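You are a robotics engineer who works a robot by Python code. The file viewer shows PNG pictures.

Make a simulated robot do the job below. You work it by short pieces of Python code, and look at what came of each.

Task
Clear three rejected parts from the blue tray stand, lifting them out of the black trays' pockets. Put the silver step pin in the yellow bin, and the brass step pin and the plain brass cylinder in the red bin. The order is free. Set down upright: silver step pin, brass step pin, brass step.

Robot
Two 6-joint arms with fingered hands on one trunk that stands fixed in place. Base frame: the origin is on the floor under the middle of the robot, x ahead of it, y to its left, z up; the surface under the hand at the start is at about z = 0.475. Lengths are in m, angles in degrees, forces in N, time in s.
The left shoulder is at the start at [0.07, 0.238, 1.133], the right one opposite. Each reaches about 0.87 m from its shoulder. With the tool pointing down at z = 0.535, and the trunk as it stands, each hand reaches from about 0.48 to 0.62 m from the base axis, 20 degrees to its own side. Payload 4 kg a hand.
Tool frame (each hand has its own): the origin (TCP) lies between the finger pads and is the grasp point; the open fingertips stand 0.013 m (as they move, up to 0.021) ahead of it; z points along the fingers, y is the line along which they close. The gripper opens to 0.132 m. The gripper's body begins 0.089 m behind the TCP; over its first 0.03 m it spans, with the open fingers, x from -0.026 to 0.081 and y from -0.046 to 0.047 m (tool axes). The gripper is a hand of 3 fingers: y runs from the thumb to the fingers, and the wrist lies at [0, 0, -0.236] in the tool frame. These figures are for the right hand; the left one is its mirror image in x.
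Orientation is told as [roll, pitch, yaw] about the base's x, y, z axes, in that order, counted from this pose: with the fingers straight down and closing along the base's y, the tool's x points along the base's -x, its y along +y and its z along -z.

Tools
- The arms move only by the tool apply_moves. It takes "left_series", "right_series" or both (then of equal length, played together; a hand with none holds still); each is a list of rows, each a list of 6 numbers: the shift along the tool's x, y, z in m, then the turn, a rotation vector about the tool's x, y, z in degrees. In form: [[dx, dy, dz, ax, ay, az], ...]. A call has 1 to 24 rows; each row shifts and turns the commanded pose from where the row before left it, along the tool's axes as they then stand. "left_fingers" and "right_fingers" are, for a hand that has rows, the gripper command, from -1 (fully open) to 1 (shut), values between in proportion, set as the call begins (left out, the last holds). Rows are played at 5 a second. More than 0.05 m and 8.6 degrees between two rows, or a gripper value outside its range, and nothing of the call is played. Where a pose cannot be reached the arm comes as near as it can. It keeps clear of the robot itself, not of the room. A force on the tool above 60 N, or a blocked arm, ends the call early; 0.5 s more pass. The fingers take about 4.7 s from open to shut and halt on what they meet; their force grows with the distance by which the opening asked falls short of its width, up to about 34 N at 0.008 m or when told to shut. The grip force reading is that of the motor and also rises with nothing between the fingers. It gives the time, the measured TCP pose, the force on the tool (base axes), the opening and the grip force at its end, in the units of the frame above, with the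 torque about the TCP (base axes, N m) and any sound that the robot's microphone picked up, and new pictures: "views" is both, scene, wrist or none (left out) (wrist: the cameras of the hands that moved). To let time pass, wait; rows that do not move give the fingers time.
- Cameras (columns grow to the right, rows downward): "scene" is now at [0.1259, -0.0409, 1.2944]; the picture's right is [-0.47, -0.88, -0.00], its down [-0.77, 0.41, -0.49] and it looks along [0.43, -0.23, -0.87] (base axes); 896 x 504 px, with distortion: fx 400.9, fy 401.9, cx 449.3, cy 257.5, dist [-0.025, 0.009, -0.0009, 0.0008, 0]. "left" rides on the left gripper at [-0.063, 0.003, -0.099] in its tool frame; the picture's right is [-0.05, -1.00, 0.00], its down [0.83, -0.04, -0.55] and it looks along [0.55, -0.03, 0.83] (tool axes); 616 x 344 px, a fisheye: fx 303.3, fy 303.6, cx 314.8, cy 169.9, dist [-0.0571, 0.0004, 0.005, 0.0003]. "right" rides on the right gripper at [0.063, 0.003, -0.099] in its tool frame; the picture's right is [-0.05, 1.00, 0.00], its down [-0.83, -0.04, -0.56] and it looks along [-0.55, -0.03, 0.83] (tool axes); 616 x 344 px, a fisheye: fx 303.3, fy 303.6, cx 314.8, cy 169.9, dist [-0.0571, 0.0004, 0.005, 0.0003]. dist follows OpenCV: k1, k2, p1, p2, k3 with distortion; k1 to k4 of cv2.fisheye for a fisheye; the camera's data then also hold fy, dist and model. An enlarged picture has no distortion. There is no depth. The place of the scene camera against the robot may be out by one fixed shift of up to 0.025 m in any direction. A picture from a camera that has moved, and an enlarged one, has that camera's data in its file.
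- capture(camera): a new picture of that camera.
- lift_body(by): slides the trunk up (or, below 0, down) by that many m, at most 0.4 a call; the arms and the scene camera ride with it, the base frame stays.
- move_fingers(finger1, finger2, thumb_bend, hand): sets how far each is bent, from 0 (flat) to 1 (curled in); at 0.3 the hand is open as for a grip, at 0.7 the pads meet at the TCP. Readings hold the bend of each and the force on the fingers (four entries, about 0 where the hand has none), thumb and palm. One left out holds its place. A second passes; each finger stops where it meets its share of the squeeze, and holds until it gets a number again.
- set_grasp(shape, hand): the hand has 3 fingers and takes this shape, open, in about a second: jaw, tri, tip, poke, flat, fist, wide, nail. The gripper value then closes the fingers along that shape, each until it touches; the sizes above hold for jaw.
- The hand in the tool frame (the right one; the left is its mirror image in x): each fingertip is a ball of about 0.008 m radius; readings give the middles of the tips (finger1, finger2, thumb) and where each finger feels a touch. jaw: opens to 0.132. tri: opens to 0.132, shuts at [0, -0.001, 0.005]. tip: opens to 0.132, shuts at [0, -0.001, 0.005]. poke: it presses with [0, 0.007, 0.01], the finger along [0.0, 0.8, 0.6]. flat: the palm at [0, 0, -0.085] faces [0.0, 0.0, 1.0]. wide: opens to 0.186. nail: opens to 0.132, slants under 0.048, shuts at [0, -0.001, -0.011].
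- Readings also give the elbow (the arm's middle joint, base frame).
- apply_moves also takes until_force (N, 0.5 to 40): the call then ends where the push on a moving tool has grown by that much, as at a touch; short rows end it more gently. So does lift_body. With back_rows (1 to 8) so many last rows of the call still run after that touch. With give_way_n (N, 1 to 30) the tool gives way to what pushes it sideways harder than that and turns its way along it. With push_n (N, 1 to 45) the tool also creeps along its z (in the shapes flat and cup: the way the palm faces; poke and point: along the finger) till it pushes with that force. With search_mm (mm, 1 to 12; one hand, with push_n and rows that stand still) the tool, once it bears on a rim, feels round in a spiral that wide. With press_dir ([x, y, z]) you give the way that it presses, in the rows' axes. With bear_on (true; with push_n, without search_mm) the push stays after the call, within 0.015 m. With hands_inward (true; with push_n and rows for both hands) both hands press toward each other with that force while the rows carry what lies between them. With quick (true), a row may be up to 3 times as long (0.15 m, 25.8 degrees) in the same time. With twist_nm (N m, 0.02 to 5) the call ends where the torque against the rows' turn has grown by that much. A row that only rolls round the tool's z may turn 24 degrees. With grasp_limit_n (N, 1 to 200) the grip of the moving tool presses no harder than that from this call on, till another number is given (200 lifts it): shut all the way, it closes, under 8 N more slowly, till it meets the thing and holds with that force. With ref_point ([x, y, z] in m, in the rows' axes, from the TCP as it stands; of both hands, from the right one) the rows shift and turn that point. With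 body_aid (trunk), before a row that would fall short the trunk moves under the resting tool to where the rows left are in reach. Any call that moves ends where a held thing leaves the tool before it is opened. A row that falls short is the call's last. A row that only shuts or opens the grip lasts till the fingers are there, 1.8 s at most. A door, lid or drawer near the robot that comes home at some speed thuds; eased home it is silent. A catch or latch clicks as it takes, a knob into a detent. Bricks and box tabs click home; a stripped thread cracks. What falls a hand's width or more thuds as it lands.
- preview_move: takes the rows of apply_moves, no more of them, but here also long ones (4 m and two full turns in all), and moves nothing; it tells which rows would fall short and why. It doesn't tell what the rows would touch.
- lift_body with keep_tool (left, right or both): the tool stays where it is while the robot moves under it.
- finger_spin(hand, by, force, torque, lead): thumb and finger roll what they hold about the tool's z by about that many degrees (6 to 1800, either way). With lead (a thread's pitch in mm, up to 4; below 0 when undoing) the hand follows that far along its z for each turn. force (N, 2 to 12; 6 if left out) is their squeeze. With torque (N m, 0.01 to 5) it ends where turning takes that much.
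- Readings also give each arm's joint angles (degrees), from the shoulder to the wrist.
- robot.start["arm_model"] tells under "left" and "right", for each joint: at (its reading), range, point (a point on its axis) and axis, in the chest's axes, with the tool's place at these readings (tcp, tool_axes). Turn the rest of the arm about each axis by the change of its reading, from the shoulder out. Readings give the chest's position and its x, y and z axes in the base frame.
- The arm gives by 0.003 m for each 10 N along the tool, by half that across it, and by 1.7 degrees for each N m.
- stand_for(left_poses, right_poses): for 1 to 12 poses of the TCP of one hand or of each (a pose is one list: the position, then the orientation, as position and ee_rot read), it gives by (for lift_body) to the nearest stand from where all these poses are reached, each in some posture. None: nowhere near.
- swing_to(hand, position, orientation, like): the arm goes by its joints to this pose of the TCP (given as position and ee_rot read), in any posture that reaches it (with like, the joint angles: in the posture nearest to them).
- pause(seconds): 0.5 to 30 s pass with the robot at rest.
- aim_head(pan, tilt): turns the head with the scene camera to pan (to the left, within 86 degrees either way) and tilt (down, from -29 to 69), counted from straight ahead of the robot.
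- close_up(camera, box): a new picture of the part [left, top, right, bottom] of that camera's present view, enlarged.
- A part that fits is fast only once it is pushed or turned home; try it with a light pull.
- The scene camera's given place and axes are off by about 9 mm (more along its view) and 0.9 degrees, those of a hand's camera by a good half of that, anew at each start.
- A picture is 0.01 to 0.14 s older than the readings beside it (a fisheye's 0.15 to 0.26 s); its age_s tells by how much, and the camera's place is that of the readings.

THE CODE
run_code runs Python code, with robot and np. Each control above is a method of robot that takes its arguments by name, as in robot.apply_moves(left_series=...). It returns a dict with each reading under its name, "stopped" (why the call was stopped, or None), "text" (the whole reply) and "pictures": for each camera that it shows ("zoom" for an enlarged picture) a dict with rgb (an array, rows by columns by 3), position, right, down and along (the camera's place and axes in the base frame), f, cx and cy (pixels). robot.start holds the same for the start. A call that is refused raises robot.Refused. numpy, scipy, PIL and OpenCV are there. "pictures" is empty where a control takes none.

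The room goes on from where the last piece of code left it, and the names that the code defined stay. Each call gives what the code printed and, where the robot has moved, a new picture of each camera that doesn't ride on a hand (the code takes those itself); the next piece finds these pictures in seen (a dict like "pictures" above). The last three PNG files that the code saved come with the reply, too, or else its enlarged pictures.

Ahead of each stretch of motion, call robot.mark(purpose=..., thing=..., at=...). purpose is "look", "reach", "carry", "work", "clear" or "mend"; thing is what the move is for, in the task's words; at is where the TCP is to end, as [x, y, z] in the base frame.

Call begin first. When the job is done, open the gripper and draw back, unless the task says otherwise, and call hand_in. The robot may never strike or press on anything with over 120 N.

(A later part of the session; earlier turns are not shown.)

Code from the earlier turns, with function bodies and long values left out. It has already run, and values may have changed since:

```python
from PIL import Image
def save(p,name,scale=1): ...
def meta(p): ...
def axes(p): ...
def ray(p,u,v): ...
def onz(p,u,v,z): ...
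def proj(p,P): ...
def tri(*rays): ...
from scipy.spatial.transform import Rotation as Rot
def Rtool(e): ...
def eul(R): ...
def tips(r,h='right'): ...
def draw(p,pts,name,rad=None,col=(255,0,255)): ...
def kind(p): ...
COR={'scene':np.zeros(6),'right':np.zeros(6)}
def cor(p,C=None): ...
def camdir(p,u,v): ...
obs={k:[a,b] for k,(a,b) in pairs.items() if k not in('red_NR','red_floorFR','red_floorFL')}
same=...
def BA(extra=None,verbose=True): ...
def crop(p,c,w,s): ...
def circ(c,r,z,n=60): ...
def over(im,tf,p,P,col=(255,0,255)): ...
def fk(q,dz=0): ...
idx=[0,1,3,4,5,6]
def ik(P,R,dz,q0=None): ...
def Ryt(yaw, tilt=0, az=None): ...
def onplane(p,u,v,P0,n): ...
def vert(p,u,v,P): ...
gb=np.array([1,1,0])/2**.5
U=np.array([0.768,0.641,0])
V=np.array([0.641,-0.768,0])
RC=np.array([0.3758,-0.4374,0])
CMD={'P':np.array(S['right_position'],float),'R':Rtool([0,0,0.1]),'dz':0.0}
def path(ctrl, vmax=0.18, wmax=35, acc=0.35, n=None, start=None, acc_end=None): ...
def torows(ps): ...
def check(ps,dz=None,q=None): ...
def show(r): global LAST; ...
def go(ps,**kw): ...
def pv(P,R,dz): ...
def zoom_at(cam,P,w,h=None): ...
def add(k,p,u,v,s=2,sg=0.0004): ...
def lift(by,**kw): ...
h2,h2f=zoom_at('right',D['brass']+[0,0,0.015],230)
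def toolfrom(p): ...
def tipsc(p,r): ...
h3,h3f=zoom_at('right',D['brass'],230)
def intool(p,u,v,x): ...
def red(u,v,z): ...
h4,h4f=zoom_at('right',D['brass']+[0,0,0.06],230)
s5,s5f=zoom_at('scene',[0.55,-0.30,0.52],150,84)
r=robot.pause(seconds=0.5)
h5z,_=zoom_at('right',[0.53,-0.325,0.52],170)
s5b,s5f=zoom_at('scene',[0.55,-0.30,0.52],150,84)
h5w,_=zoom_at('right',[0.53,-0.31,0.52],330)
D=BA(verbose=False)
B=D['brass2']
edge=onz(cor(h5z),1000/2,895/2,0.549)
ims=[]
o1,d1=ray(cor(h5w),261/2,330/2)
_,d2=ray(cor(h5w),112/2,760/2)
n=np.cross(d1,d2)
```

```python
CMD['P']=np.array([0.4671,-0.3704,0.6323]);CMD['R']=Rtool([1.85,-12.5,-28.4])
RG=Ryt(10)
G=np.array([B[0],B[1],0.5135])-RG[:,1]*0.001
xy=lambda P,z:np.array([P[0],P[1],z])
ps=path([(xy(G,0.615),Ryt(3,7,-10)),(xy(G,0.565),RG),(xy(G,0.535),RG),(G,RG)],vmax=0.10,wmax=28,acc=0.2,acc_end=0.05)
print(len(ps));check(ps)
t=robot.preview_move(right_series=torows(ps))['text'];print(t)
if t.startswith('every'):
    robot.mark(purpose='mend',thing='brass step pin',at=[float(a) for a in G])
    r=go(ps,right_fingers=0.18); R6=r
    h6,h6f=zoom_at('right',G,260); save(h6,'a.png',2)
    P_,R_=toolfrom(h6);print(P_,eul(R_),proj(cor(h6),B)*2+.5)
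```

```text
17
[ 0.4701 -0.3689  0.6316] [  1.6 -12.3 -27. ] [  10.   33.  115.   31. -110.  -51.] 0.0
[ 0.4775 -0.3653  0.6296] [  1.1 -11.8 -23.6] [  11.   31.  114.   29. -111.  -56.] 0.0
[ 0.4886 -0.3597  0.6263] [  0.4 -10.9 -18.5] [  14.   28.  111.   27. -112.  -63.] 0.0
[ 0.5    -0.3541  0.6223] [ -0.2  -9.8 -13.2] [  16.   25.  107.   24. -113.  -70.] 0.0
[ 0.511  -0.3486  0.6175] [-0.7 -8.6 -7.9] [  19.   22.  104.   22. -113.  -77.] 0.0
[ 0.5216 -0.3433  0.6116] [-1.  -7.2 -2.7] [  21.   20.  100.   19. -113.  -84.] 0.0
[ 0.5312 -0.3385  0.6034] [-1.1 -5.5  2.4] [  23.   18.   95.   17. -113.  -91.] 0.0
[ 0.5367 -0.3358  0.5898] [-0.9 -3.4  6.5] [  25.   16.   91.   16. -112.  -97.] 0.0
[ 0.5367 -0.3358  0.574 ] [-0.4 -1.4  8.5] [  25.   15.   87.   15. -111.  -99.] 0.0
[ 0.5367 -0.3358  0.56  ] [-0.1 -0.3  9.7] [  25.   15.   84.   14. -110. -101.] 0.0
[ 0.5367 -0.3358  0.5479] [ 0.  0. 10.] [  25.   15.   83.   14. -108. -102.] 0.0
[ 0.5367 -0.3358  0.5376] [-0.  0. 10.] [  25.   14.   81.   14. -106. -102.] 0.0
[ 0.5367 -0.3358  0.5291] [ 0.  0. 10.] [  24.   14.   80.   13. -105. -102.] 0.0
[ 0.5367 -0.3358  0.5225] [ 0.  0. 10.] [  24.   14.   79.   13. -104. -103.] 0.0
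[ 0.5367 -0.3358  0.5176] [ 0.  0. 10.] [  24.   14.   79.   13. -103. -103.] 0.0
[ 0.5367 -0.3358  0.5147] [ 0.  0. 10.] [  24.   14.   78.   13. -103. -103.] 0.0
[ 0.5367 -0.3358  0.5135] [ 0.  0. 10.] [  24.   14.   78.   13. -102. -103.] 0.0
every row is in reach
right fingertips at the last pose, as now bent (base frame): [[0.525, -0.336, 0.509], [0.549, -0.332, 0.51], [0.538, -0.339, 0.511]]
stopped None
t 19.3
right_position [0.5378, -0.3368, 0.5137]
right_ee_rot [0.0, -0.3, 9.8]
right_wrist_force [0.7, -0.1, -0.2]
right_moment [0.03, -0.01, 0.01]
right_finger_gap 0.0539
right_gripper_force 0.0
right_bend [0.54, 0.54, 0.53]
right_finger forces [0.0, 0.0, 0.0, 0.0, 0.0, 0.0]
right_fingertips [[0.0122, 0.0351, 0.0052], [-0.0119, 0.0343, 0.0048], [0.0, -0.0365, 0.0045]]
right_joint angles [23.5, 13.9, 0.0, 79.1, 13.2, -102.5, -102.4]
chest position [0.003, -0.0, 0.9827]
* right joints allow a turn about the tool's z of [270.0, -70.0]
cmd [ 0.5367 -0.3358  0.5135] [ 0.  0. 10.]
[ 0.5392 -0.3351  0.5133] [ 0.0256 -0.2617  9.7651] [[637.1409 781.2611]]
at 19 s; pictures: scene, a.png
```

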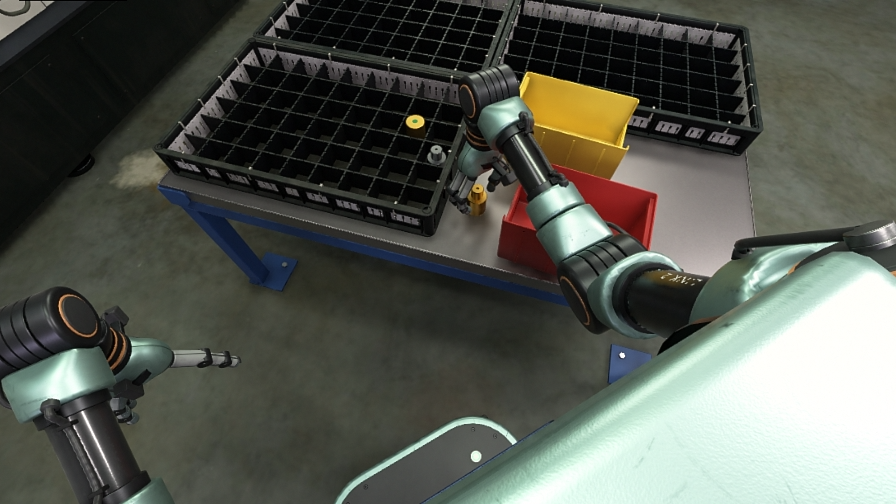

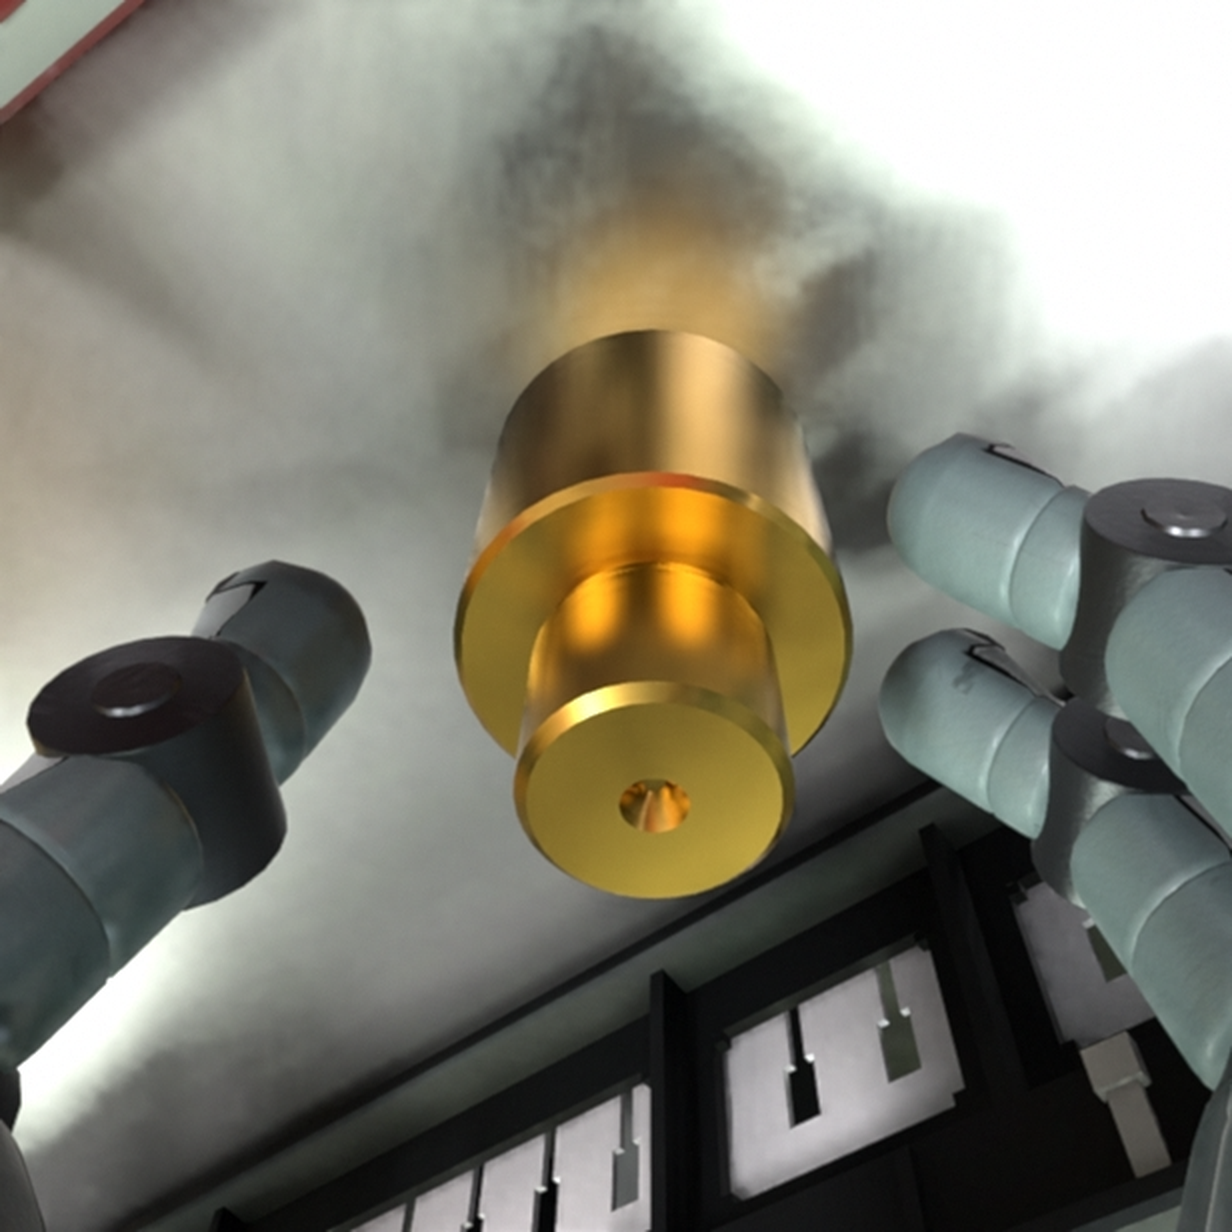

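```python
def depth(p,X): q=cor(p); return (X-q['position'])@axes(q)[:,2]
dn=(741-529)/2/h2['f']*depth(h2,D['brass']-[0,0,0.001]); db=(790-479)/2/h2['f']*depth(h2,D['brass']-[0,0,0.0225])
print('neck',dn,'base',db)
def at_size(p,u,v,wpx,dia):
    q=cor(p);o,d=ray(q,u,v);zc=dia*p['f']/wpx-0.0008
    X=o+d*zc/(d@axes(q)[:,2]);P,R=toolfrom(p);return R.T@(X-P),X
print('now top',at_size(h6,654/2,805/2,282/2,dn))
P_,R_=toolfrom(h6);print('by z',R_.T@(onz(cor(h6),654/2,805/2,B[2])-P_))
print('h3 top',at_size(h3,481/1.5,461/1.5,(584-382)/1.5,dn))
print('h4 top',at_size(h4,474/1.5,459/1.5,(578-376)/1.5,dn))
print('h2 top',at_size(h2,635/2,587/2,(741-529)/2,dn))
```

```text
neck 0.024092332245463085 base 0.03941304823198596
now top (array([ 0.0012,  0.0022, -0.0264]), array([ 0.5376, -0.3332,  0.5397]))
by z [-0.0003  0.0021 -0.0246]
h3 top (array([-0.0032,  0.0013, -0.0004]), array([ 0.6683, -0.2219,  0.5399]))
h4 top (array([-0.003 ,  0.0016, -0.0002]), array([ 0.6678, -0.2224,  0.6002]))
h2 top (array([0.0032, 0.0024, 0.0382]), array([ 0.6656, -0.2229,  0.5435]))
at 19 s; pictures: none, as the robot has not moved
```

```python
ims=[]
for pp,(u,v) in ((h3,(481/1.5,461/1.5)),(h4,(474/1.5,459/1.5))):
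    im,tf=crop(pp,(u,v-50),115,3)
    P_,R_=toolfrom(pp)
    for zt,col in ((-0.0035,(255,0,255)),):
        X=onz(cor(pp),u-0.2,v-0.2,P_[2]-zt); print(R_.T@(X-P_))
        over(im,tf,pp,circ(X,dn/2,X[2]-0.0012),col);over(im,tf,pp,circ(X,db/2,X[2]-0.0228),col)
    ims.append(im)
Image.fromarray(np.hstack(ims)).save('a.png')
print(proj(cor(h3),D['gridD'])*1.5,proj(cor(h3),D['gridB'])*1.5,proj(cor(h3),D['gridC'])*1.5,proj(cor(h3),D['brass'])*1.5)
```

```text
[-0.001   0.0014 -0.0035]
[-0.0008  0.0017 -0.0035]
[[514.4066 644.2412]] [[137.0189 400.4344]] [[470.9809   7.8839]] [[468.2612 460.1489]]
at 19 s; pictures: a.png
```

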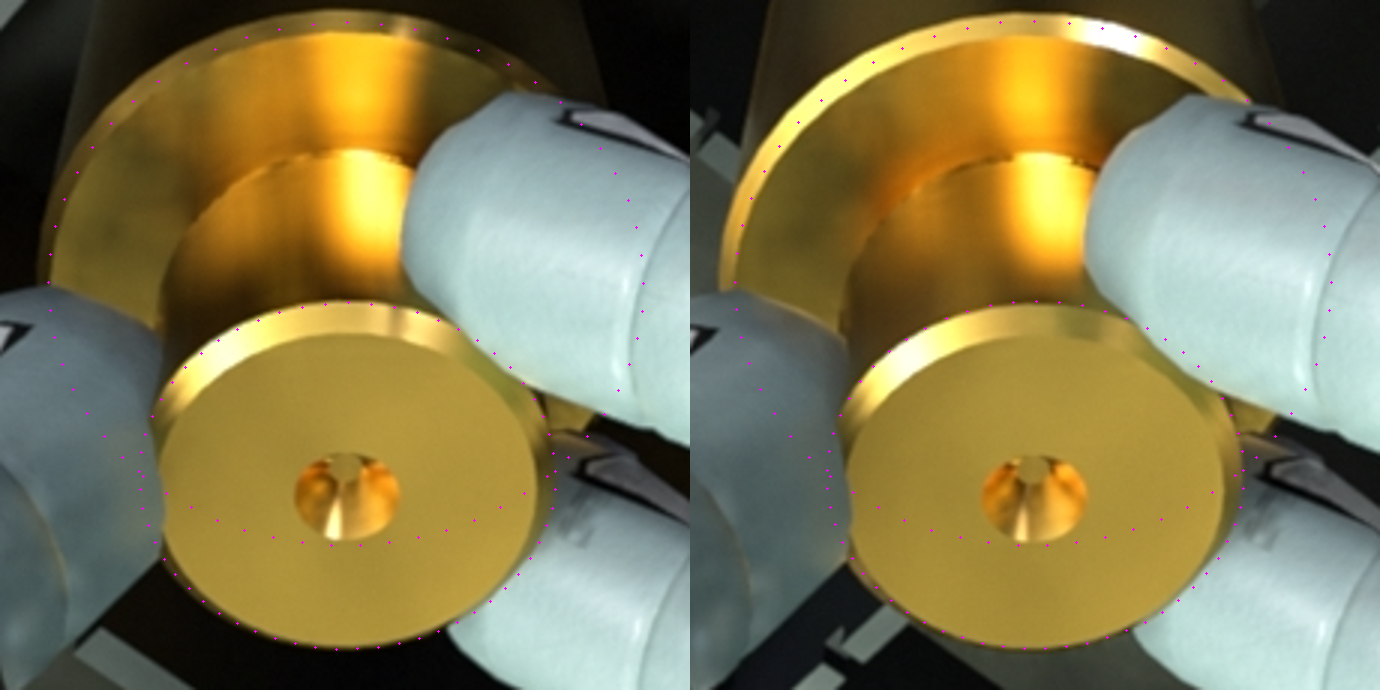

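```python
r=go([(CMD['P'],CMD['R'])]*3,right_fingers=0.6)
h7,h7f=zoom_at('right',G,260); save(h7,'a.png',2)
PB=red(-0.028,0.008,0.517); RB=Ryt(-20)
ctrl=[(xy(G,0.56),Ryt(10,1.5)),(xy(G,0.602)+[-0.008,-0.002,0],Ryt(4,8,-10)),(red(0.10,0.008,0.60),Ryt(-8,8,-15)),(xy(PB,0.595),Ryt(-20)),(xy(PB,0.531),RB)]
ps2=path(ctrl,vmax=0.085,acc=0.12,acc_end=0.08)
print(len(ps2));check(ps2)
print(robot.preview_move(right_series=torows(ps2))['text'])
```

```text
stopped None
t 20.6
right_position [0.5368, -0.3368, 0.5133]
right_ee_rot [0.1, -0.2, 9.8]
right_wrist_force [0.0, 0.8, 0.2]
right_moment [0.06, 0.0, 0.0]
right_finger_gap 0.034
right_gripper_force 32.9
right_bend [0.6, 0.61, 0.6]
right_finger forces [16.0, 15.0, 0.0, 0.0, 29.6, 0.0]
right_fingertips [[0.0125, 0.025, 0.0056], [-0.0113, 0.0244, 0.0044], [-0.0002, -0.0228, 0.0025]]
right_joint angles [23.4, 14.0, 0.0, 79.0, 13.3, -102.4, -102.4]
chest position [0.002, 0.0004, 0.983]
* left_mean force [-0.06, -0.21, 0.29]
* right_mean force [-0.04, 0.62, -0.1]
* right_touch [[0.0093, 0.0193, 0.0054], [-0.0091, 0.0179, 0.0039], [-0.0001, -0.0177, 0.0028]]
* right joints allow a turn about the tool's z of [270.0, -70.0]
cmd [ 0.5367 -0.3358  0.5135] [ 0.  0. 10.]
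24
[ 0.5367 -0.3358  0.5165] [-0.  -0.1 10. ] [  24.   14.   79.   13. -103. -103.] 0.0
[ 0.5367 -0.3358  0.5241] [-0.  -0.4 10. ] [  24.   14.   80.   13. -104. -102.] 0.0
[ 0.5365 -0.3359  0.5363] [-0.1 -0.9  9.8] [  24.   15.   82.   14. -106. -102.] 0.0
[ 0.5358 -0.336   0.5525] [-0.3 -1.8  9.3] [  24.   15.   85.   15. -107. -101.] 0.0
[ 0.5345 -0.3364  0.5692] [-0.6 -3.2  8.3] [  23.   16.   89.   16. -109.  -99.] 0.0
[ 0.5314 -0.3373  0.5855] [-1.3 -5.3  6.3] [  22.   17.   94.   17. -110.  -95.] 0.0
[ 0.5207 -0.3428  0.5966] [-1.6 -7.   3.3] [  20.   19.   99.   19. -111.  -91.] 0.0
[ 0.5066 -0.3508  0.6005] [-1.6 -7.7  0.5] [  17.   22.  102.   22. -111.  -86.] 0.0
[ 0.4922 -0.3592  0.601 ] [-1.5 -7.9 -2.1] [  14.   26.  105.   25. -110.  -82.] 0.0
[ 0.478  -0.368   0.6005] [-1.2 -7.7 -4.4] [  12.   29.  108.   29. -110.  -77.] 0.0
[ 0.4642 -0.3774  0.6   ] [-1.  -7.3 -6.5] [   9.   33.  109.   33. -108.  -73.] 0.0
[ 0.4506 -0.3872  0.5995] [-0.8 -6.8 -8.5] [   7.   37.  111.   37. -107.  -69.] 0.0
[ 0.4373 -0.3973  0.5989] [ -0.6  -6.  -10.3] [   4.   42.  112.   42. -105.  -65.] 0.0
[ 0.4242 -0.4076  0.5983] [ -0.5  -5.2 -12. ] [   1.   47.  113.   46. -102.  -62.] 0.0
[ 0.4113 -0.4182  0.5976] [ -0.3  -4.2 -13.7] [ -2.  52. 113.  51. -99. -58.] 0.0
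[ 0.3985 -0.4289  0.5962] [ -0.2  -3.2 -15.2] [ -6.  58. 114.  56. -94. -55.] 0.0
[ 0.3861 -0.4392  0.5919] [ -0.1  -2.2 -16.7] [-10.  64. 114.  61. -89. -52.] 0.0
[ 0.3751 -0.4484  0.5836] [ -0.   -1.3 -18.1] [-14.  68. 113.  64. -84. -50.] 0.0
[ 0.3667 -0.4554  0.5711] [ -0.   -0.6 -19.1] [-17.  70. 112.  65. -81. -50.] 0.0
[ 0.3622 -0.4592  0.5579] [ -0.   -0.2 -19.7] [-18.  68. 110.  63. -80. -51.] 0.0
[ 0.3603 -0.4608  0.5467] [ -0.   -0.1 -19.9] [-18.  66. 109.  61. -81. -53.] 0.0
[ 0.3596 -0.4613  0.5384] [ -0.  -0. -20.] [-17.  63. 108.  60. -81. -54.] 0.0
[ 0.3594 -0.4615  0.5332] [ -0.  -0. -20.] [-17.  62. 108.  59. -82. -54.] 0.0
[ 0.3594 -0.4615  0.531 ] [  0.   0. -20.] [-17.  61. 107.  58. -82. -55.] 0.0
every row is in reach
right fingertips at the last pose, as now bent (base frame): [[0.357, -0.433, 0.525], [0.379, -0.443, 0.526], [0.352, -0.483, 0.527]]
at 21 s; pictures: scene, a.png
```

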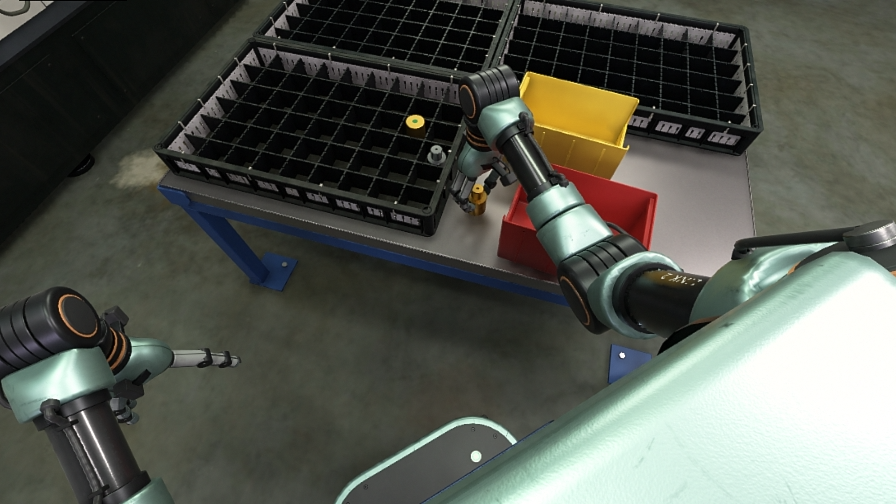

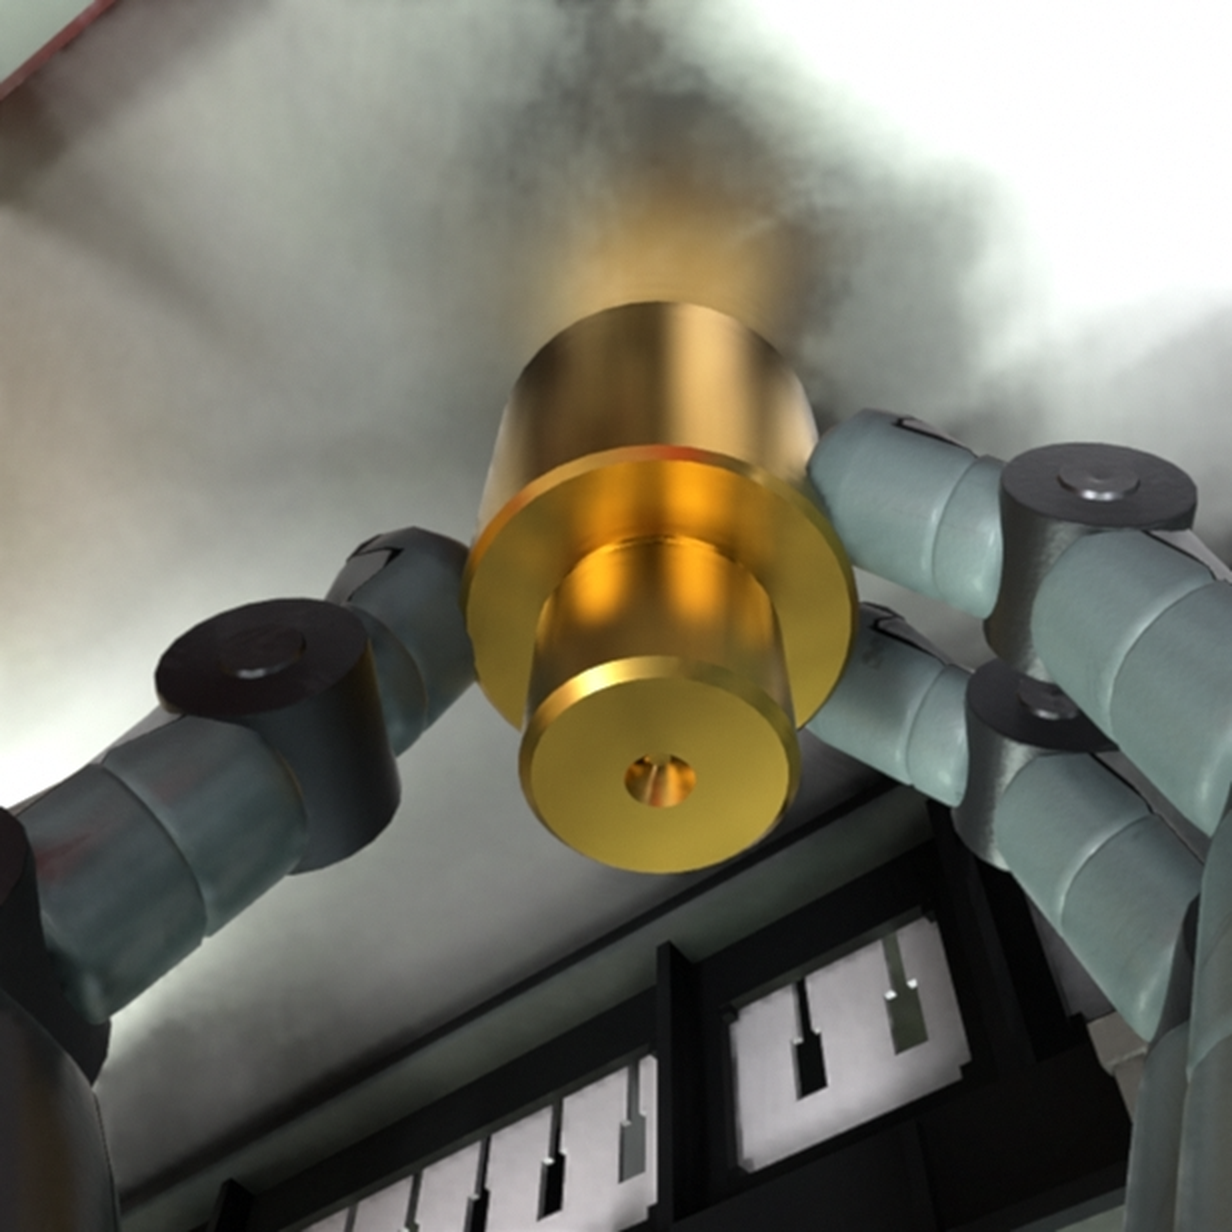

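```python
robot.mark(purpose='carry',thing='brass step pin',at=[float(a) for a in PB])
r=go(ps2)
h8,h8f=zoom_at('right',CMD['P'],260); save(h8f,'a.png',2); save(h8,'b.png',2)
print(toolfrom(h8)[0],eul(toolfrom(h8)[1]),[(q['f'],q['cx'],q['cy']) for q in (h7,h8)])
```

```text
stopped None
t 25.8
right_position [0.3587, -0.462, 0.5305]
right_ee_rot [0.1, -0.1, -19.9]
right_wrist_force [-0.3, -0.2, -4.9]
right_moment [-0.03, -0.01, -0.02]
right_finger_gap 0.0328
right_gripper_force 28.8
right_bend [0.6, 0.61, 0.6]
right_finger forces [13.6, 12.7, 0.0, 0.0, 25.3, 0.0]
right_fingertips [[0.0125, 0.025, 0.0056], [-0.0122, 0.0232, 0.0056], [0.0001, -0.024, 0.003]]
right_joint angles [-17.8, 62.4, 0.0, 107.9, 58.6, -80.8, -54.0]
chest position [0.0019, -0.0011, 0.9831]
* right_touch [[0.0088, 0.0198, 0.0046], [-0.0088, 0.0188, 0.0052], [0.0001, -0.0185, 0.0036]]
* right joints allow a turn about the tool's z of [220.0, -110.0]
cmd [ 0.3594 -0.4615  0.531 ] [  0.   0. -20.]
[ 0.3589 -0.4618  0.5302] [  0.0433  -0.0966 -19.9078] [(603.7, 332.4, 307.6), (607.2, 321.3, 304.6)]
at 26 s; pictures: scene, a.png, b.png
```

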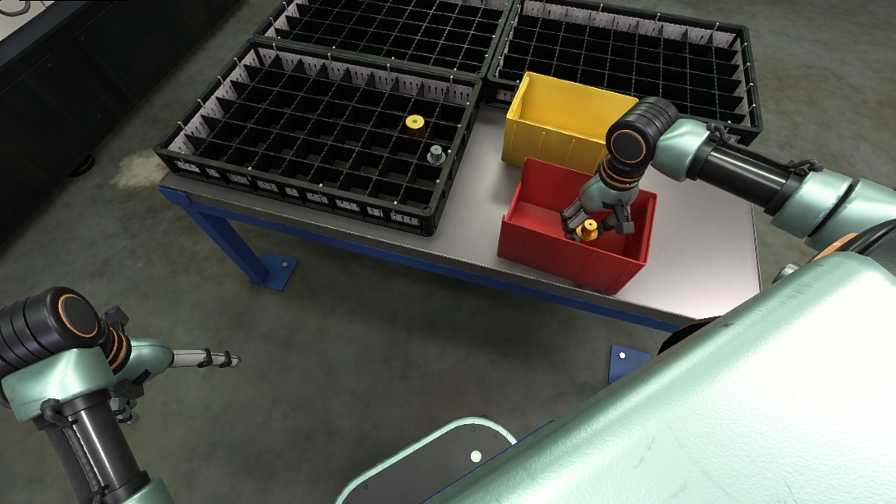

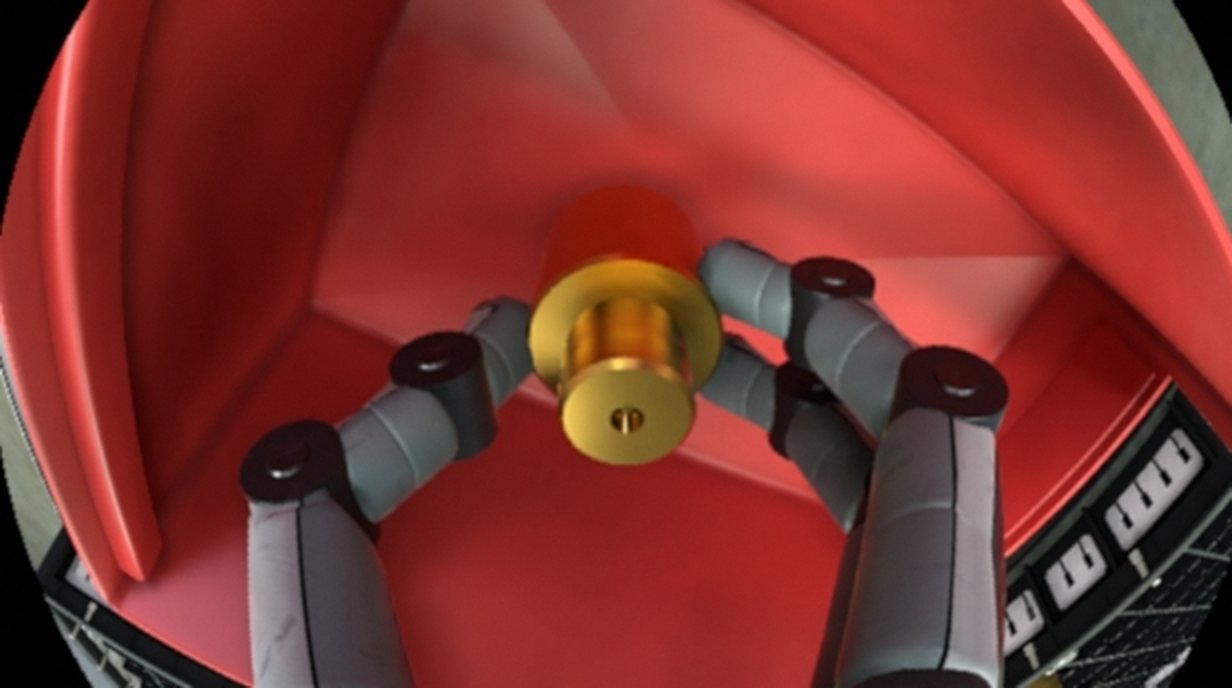

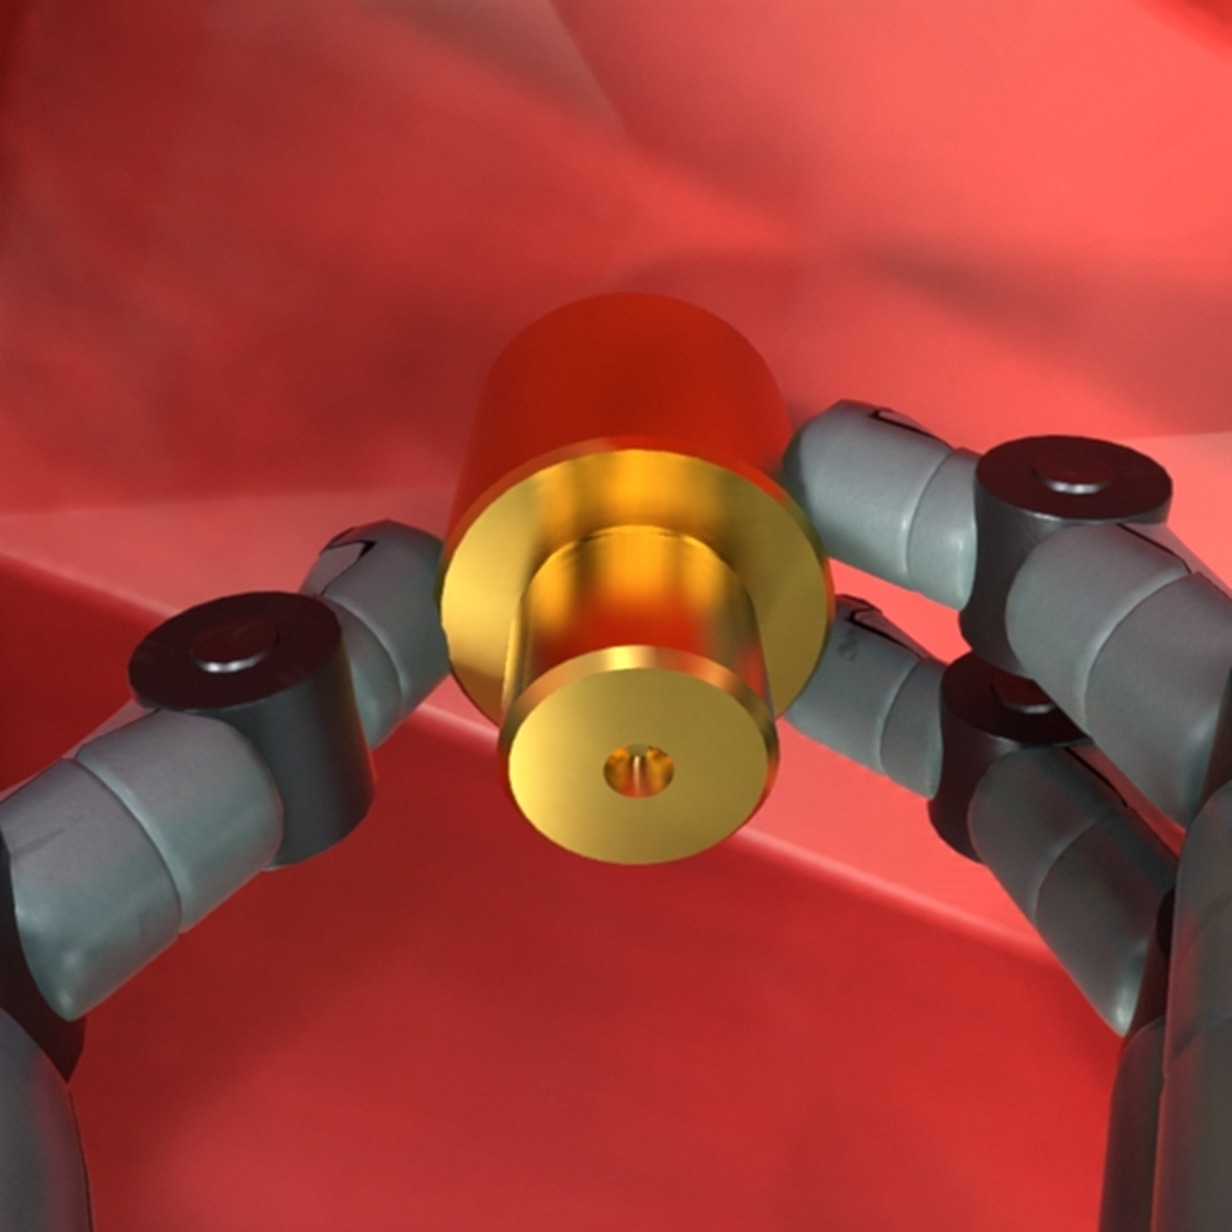

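```python
r=go(path([(CMD['P']-[0,0,0.021],CMD['R'])],vmax=0.011),until_force=3.5)
h9,h9f=zoom_at('right',CMD['P'],260); save(h9,'b.png',1.5)
print(toolfrom(h9)[0],eul(toolfrom(h9)[1]),[(q['f'],q['cx'],q['cy']) for q in (h8,h9)])
```

```text
stopped stopped in row 9 (right hand): the force on the tool changed by as much as was asked; the commanded pose now lies on the row's line, as far along as the tool got
t 28.0
right_position [0.359, -0.4614, 0.517]
right_ee_rot [0.1, 0.0, -19.9]
right_wrist_force [0.3, -1.1, -3.3]
right_moment [0.0, 0.0, -0.02]
right_finger_gap 0.0329
right_gripper_force 28.7
right_bend [0.6, 0.61, 0.6]
right_finger forces [12.9, 12.8, 0.0, 0.0, 25.1, 0.1]
right_fingertips [[0.0113, 0.024, 0.0055], [-0.0122, 0.0232, 0.0056], [0.0001, -0.024, 0.003]]
right_joint angles [-16.8, 58.7, 0.0, 106.3, 55.7, -81.9, -56.0]
chest position [0.0017, -0.001, 0.9831]
* right_touch [[0.0088, 0.0198, 0.0057], [-0.0091, 0.019, 0.0042], [-0.0005, -0.0188, 0.0029]]
* right joints allow a turn about the tool's z of [220.0, -110.0]
* stopped in row 9 (right hand) the force on the tool changed by as much as was asked; the commanded pose now lies on the row's line, as far along as the tool got
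cmd [ 0.359  -0.4614  0.517 ] [  0.   0. -20.]
[ 0.3603 -0.4619  0.5165] [  0.0436  -0.069  -19.9567] [(607.2, 321.3, 304.6), (605.3, 326.9, 316.0)]
at 28 s; pictures: scene, b.png
```

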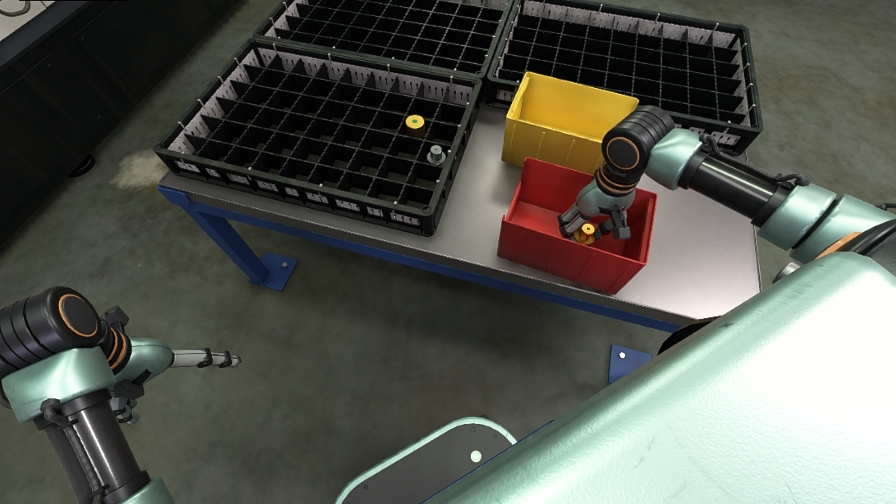

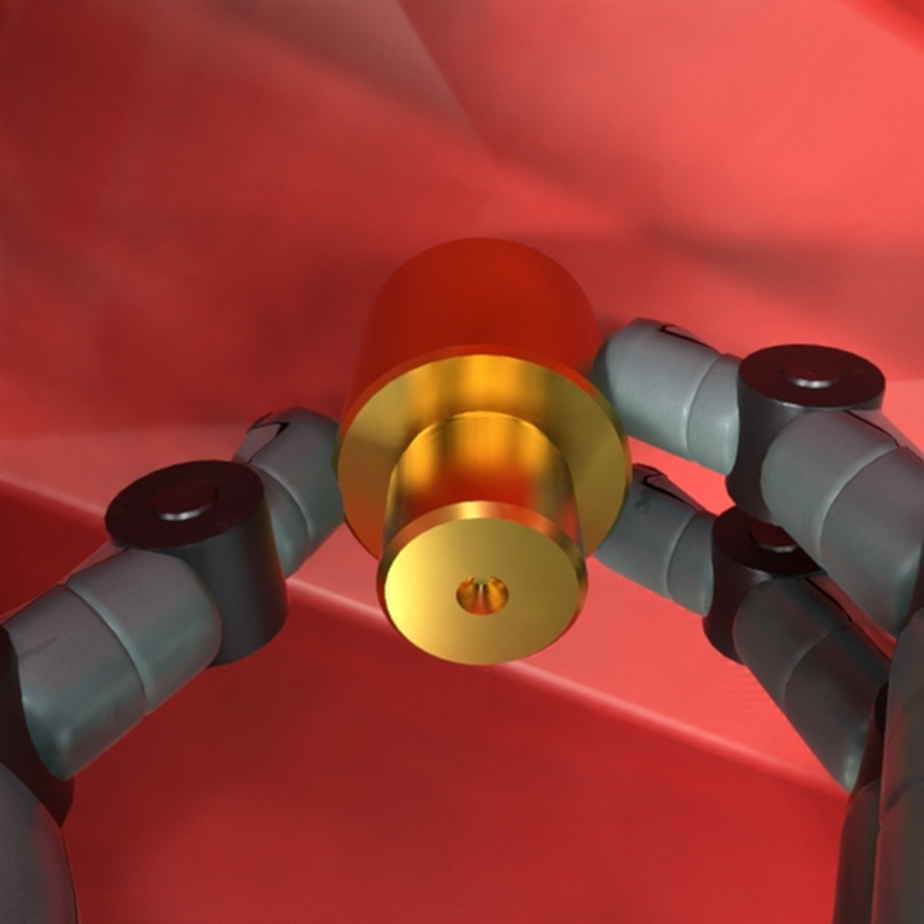

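```python
CMD['P']=np.array([0.3594,-0.4615,0.517])
robot.mark(purpose='clear',thing='brass step pin',at=[0.366,-0.456,0.585])
r=go([(CMD['P'],CMD['R'])],right_fingers=0.26)
print()
if r['right_finger_gap']>0.045:
    P=CMD['P'].copy()
    r=go(path([(xy(P,0.565),RB),(xy(P,0.585)+U*0.009,RB)],vmax=0.12,acc=0.3))
    h10,h10f=zoom_at('right',xy(P,0.53),260); save(h10f,'a.png',1.5)
def rollx(R,a): return R@Rot.from_rotvec([np.radians(a),0,0]).as_matrix()
RS=rollx(Ryt(35),-4)
print('tip heights',(RS@np.array([0,-0.016,0.0029]))[2],(RS@np.array([0,0.014,0.005]))[2])
SV=D['silver']
GS=xy(SV,SV[2]-0.008)-RS@np.array([0,0.0012,0.004])
print(GS)
ctrl=[(red(0.05,0.005,0.622),Ryt(-12,8,-15)),(np.array([0.54,-0.345,0.622]),Ryt(12,14,-12)),(xy(GS,0.615),RS),(xy(GS,0.572),RS)]
ps=path(ctrl,vmax=0.17,acc=0.3,acc_end=0.15)
print(len(ps));check(ps)
print(robot.preview_move(right_series=torows(ps))['text'])
```

```text
stopped None
t 29.2
right_position [0.3591, -0.4609, 0.5173]
right_ee_rot [0.1, -0.1, -19.9]
right_wrist_force [-0.5, -0.7, -0.8]
right_moment [0.0, -0.01, 0.03]
right_finger_gap 0.0485
right_gripper_force 0.0
right_bend [0.56, 0.56, 0.55]
right_finger forces [0.1, 0.0, 0.0, 0.0, 0.0, 0.0]
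right_fingertips [[0.0123, 0.0326, 0.0049], [-0.0123, 0.0316, 0.0052], [0.0006, -0.0335, 0.0036]]
right_joint angles [-16.7, 58.6, 0.0, 106.3, 55.6, -82.0, -56.0]
chest position [0.0015, -0.0006, 0.9831]
* left_mean force [-0.05, 0.16, 0.08]
* right_mean force [-0.09, -0.46, -0.61]
* right joints allow a turn about the tool's z of [220.0, -110.0]
cmd [ 0.3594 -0.4615  0.517 ] [  0.   0. -20.]

stopped None
t 30.7
right_position [0.3656, -0.4553, 0.5868]
right_ee_rot [0.0, -0.1, -19.9]
right_wrist_force [-0.3, -0.3, -0.3]
right_moment [0.0, -0.05, 0.0]
right_finger_gap 0.0485
right_gripper_force 0.1
right_bend [0.55, 0.55, 0.55]
right_finger forces [0.1, 0.0, 0.1, 0.0, 0.0, 0.0]
right_fingertips [[0.0123, 0.0326, 0.0049], [-0.0123, 0.0316, 0.0052], [0.0006, -0.0335, 0.0036]]
right_joint angles [-20.2, 77.6, 0.0, 113.6, 70.4, -76.2, -46.3]
chest position [0.0016, -0.0008, 0.9831]
* right joints allow a turn about the tool's z of [210.0, -120.0]
cmd [ 0.3663 -0.4557  0.585 ] [  0.   0. -20.]
tip heights -0.004009039325659495 -0.004011229618881367
[ 0.6605 -0.3121  0.5391]
15
[ 0.371  -0.4515  0.5883] [  0.   -0.7 -19.3] [-17.  73. 113.  67. -81. -48.] 0.0
[ 0.3838 -0.4405  0.5964] [ -0.   -2.6 -17.2] [-12.  67. 115.  63. -86. -50.] 0.0
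[ 0.4059 -0.423   0.6075] [ -0.4  -5.3 -13.5] [ -5.  58. 116.  56. -94. -55.] 0.0
[ 0.4324 -0.4043  0.6164] [-1.1 -7.8 -8.7] [   2.   48.  115.   47. -102.  -63.] 0.0
[ 0.4608 -0.3869  0.6212] [-2.1 -9.8 -3.3] [   8.   38.  113.   38. -107.  -73.] 0.0
[ 0.4905 -0.3711  0.622 ] [ -3.3 -11.    2.6] [  13.   30.  110.   29. -109.  -83.] 0.0
[ 0.521  -0.3568  0.6216] [ -4.  -11.    8.6] [  18.   24.  104.   23. -110.  -93.] 0.0
[ 0.5522 -0.3441  0.6207] [-3.9 -9.8 14.6] [  24.   19.   96.   18. -110. -103.] 0.0
[ 0.5839 -0.3333  0.6194] [-2.6 -7.4 20.5] [  32.   15.   85.   15. -109. -112.] 0.0
[ 0.6125 -0.3252  0.6173] [-0.4 -4.5 25.8] [  40.   12.   72.   12. -108. -119.] 0.0
[ 0.636  -0.3188  0.6108] [ 1.7 -2.2 30.2] [  47.   10.   58.   10. -105. -125.] 0.0
[ 0.6523 -0.3144  0.5984] [ 3.2 -0.7 33.4] [  54.    9.   43.    8.  -99. -130.] 0.0
[ 0.659  -0.3126  0.5848] [ 3.8 -0.1 34.7] [  58.    9.   34.    7.  -94. -132.] 0.0
[ 0.6604 -0.3122  0.5756] [ 4. -0. 35.] [  60.    8.   29.    7.  -91. -132.] 0.0
[ 0.6605 -0.3121  0.572 ] [ 4.  0. 35.] [  60.    8.   28.    7.  -90. -132.] 0.0
every row is in reach
right fingertips at the last pose, as now bent (base frame): [[0.633, -0.293, 0.57], [0.652, -0.279, 0.57], [0.68, -0.339, 0.567]]
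at 31 s; pictures: scene, a.png
```

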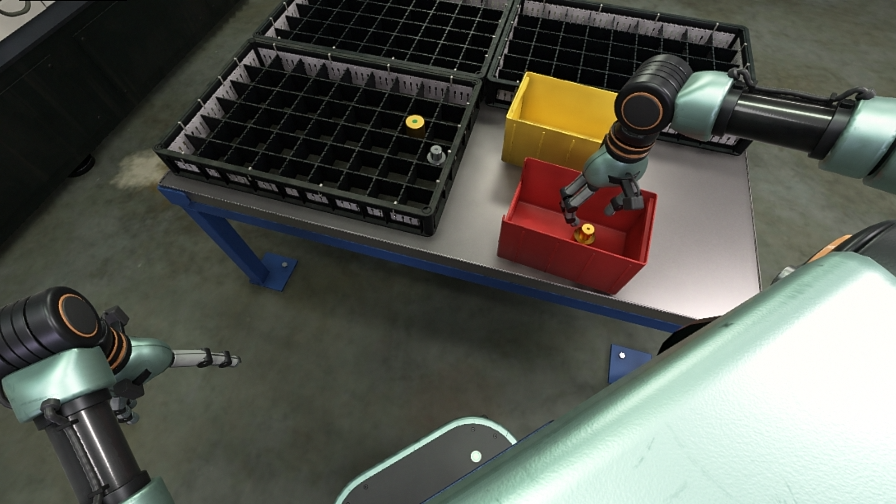

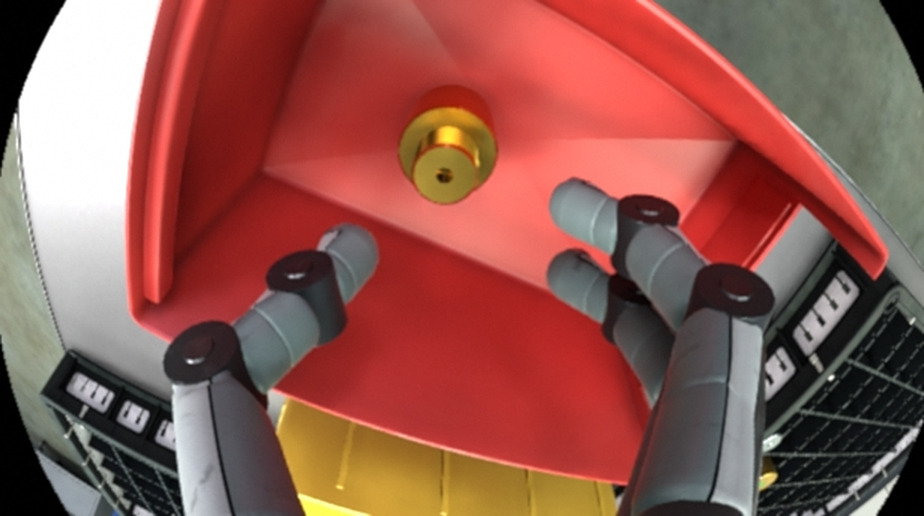

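```python
def summ(ps,dz,q=[40,15,0,60,10,-100,-100]):
    Q=[];E=[]
    for P,R in ps:
        q,e=ik(P,R,dz,q);Q.append(q[idx]);E.append(e)
    Q=np.array(Q);print(dz,len(ps),'min',np.round(Q.min(0)),'max',np.round(Q.max(0)),'err',round(max(E),4))
CH=np.array([0.003,0.0002,1.133])
PY=np.array([0.566,-0.573,0.537]); RY=rollx(Ryt(-20),-4)
cS=[(xy(GS,0.60),RS),(xy(GS,0.672),RS),(np.array([0.642,-0.44,0.677]),rollx(Ryt(8),-4)),(xy(PY,0.677),RY),(xy(PY,0.60),RY),(PY,RY)]
pS=[(GS,RS)]+path(cS,vmax=0.08,acc=0.1,start=(GS,RS))
for dz in (-0.15,-0.16,-0.17,-0.18): summ(pS,dz)
CY=D['cyl']
def Rc(yaw,th=14): return rollx(Ryt(yaw,th),-2.5)
GC=xy(CY,CY[2]-0.0065)-Rc(-6)@np.array([0,0.001,0.004]); print(GC)
for th in (12,13,14):
    for dz in (-0.28,-0.31,-0.34): print(th,end=' ');summ([(GC,Rc(-6,th))],dz)
PC=red(0.043,-0.005,0.541)
for yaw in (-25,-45):
    cC=[(np.array([0.58,-0.31,0.635]),Rc(-12)),(red(0.12,-0.005,0.63),Rc(yaw*0.8)),(xy(PC,0.625),Rc(yaw)),(xy(PC,0.58),Rc(yaw)),(PC,Rc(yaw))]
    pC=path(cC,vmax=0.08,acc=0.1,start=(xy(GC,0.635),Rc(-6)))
    for dz in (-0.13,-0.15,-0.17,-0.19): print(yaw,end=' ');summ(pC,dz)
```

```text
-0.15 37 min [  50.    8.   11.    6. -108. -134.] max [ 66.  38.  48.  28. -79. -96.] err 0.0008
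-0.16 37 min [  50.    8.   20.    7. -109. -133.] max [ 62.  39.  48.  28. -83. -96.] err 0.0
-0.17 37 min [  50.    8.   25.    7. -111. -133.] max [ 61.  39.  49.  28. -86. -96.] err 0.0
-0.18 37 min [  50.    8.   29.    7. -112. -132.] max [ 62.  39.  49.  28. -88. -95.] err 0.0
[ 0.7498 -0.3091  0.5427]
12 -0.28 1 min [ 75.   7.  15.   5. -79. -91.] max [ 75.   7.  15.   5. -79. -91.] err 0.0
12 -0.31 1 min [ 74.   7.  23.   5. -85. -91.] max [ 74.   7.  23.   5. -85. -91.] err 0.0
12 -0.34 1 min [ 75.   7.  25.   4. -89. -91.] max [ 75.   7.  25.   4. -89. -91.] err 0.0
13 -0.28 1 min [ 71.   7.  24.   5. -82. -91.] max [ 71.   7.  24.   5. -82. -91.] err 0.0
13 -0.31 1 min [ 71.   7.  28.   5. -87. -91.] max [ 71.   7.  28.   5. -87. -91.] err 0.0
13 -0.34 1 min [ 73.   7.  30.   5. -90. -90.] max [ 73.   7.  30.   5. -90. -90.] err 0.0
14 -0.28 1 min [ 68.   7.  29.   5. -83. -91.] max [ 68.   7.  29.   5. -83. -91.] err 0.0
14 -0.31 1 min [ 69.   7.  32.   5. -88. -90.] max [ 69.   7.  32.   5. -88. -90.] err 0.0
14 -0.34 1 min [ 71.   7.  34.   5. -91. -90.] max [ 71.   7.  34.   5. -91. -90.] err 0.0
-25 -0.13 32 min [ -15.    7.   18.    5. -107.  -91.] max [ 68.  60. 123.  48. -73. -37.] err 0.0
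-25 -0.15 32 min [ -16.    7.   26.    6. -110.  -91.] max [ 66.  66. 125.  52. -78. -34.] err 0.0
-25 -0.17 32 min [ -17.    7.   30.    6. -113.  -91.] max [ 66.  74. 126.  57. -76. -29.] err 0.0
-25 -0.19 32 min [ -21.    7.   33.    6. -116.  -90.] max [ 66.  90. 127.  64. -65. -22.] err 0.0007
-45 -0.13 32 min [ -12.    7.   18.    5. -109.  -91.] max [ 68.  50. 123.  39. -73. -22.] err 0.0
-45 -0.15 32 min [ -12.    7.   26.    6. -112.  -91.] max [ 66.  54. 125.  42. -78. -19.] err 0.0
-45 -0.17 32 min [ -11.    7.   30.    6. -115.  -91.] max [ 66.  59. 126.  46. -82. -16.] err 0.0
-45 -0.19 32 min [ -11.    7.   33.    6. -118.  -90.] max [ 66.  63. 128.  51. -85. -14.] err 0.0
at 31 s; pictures: none, as the robot has not moved
```

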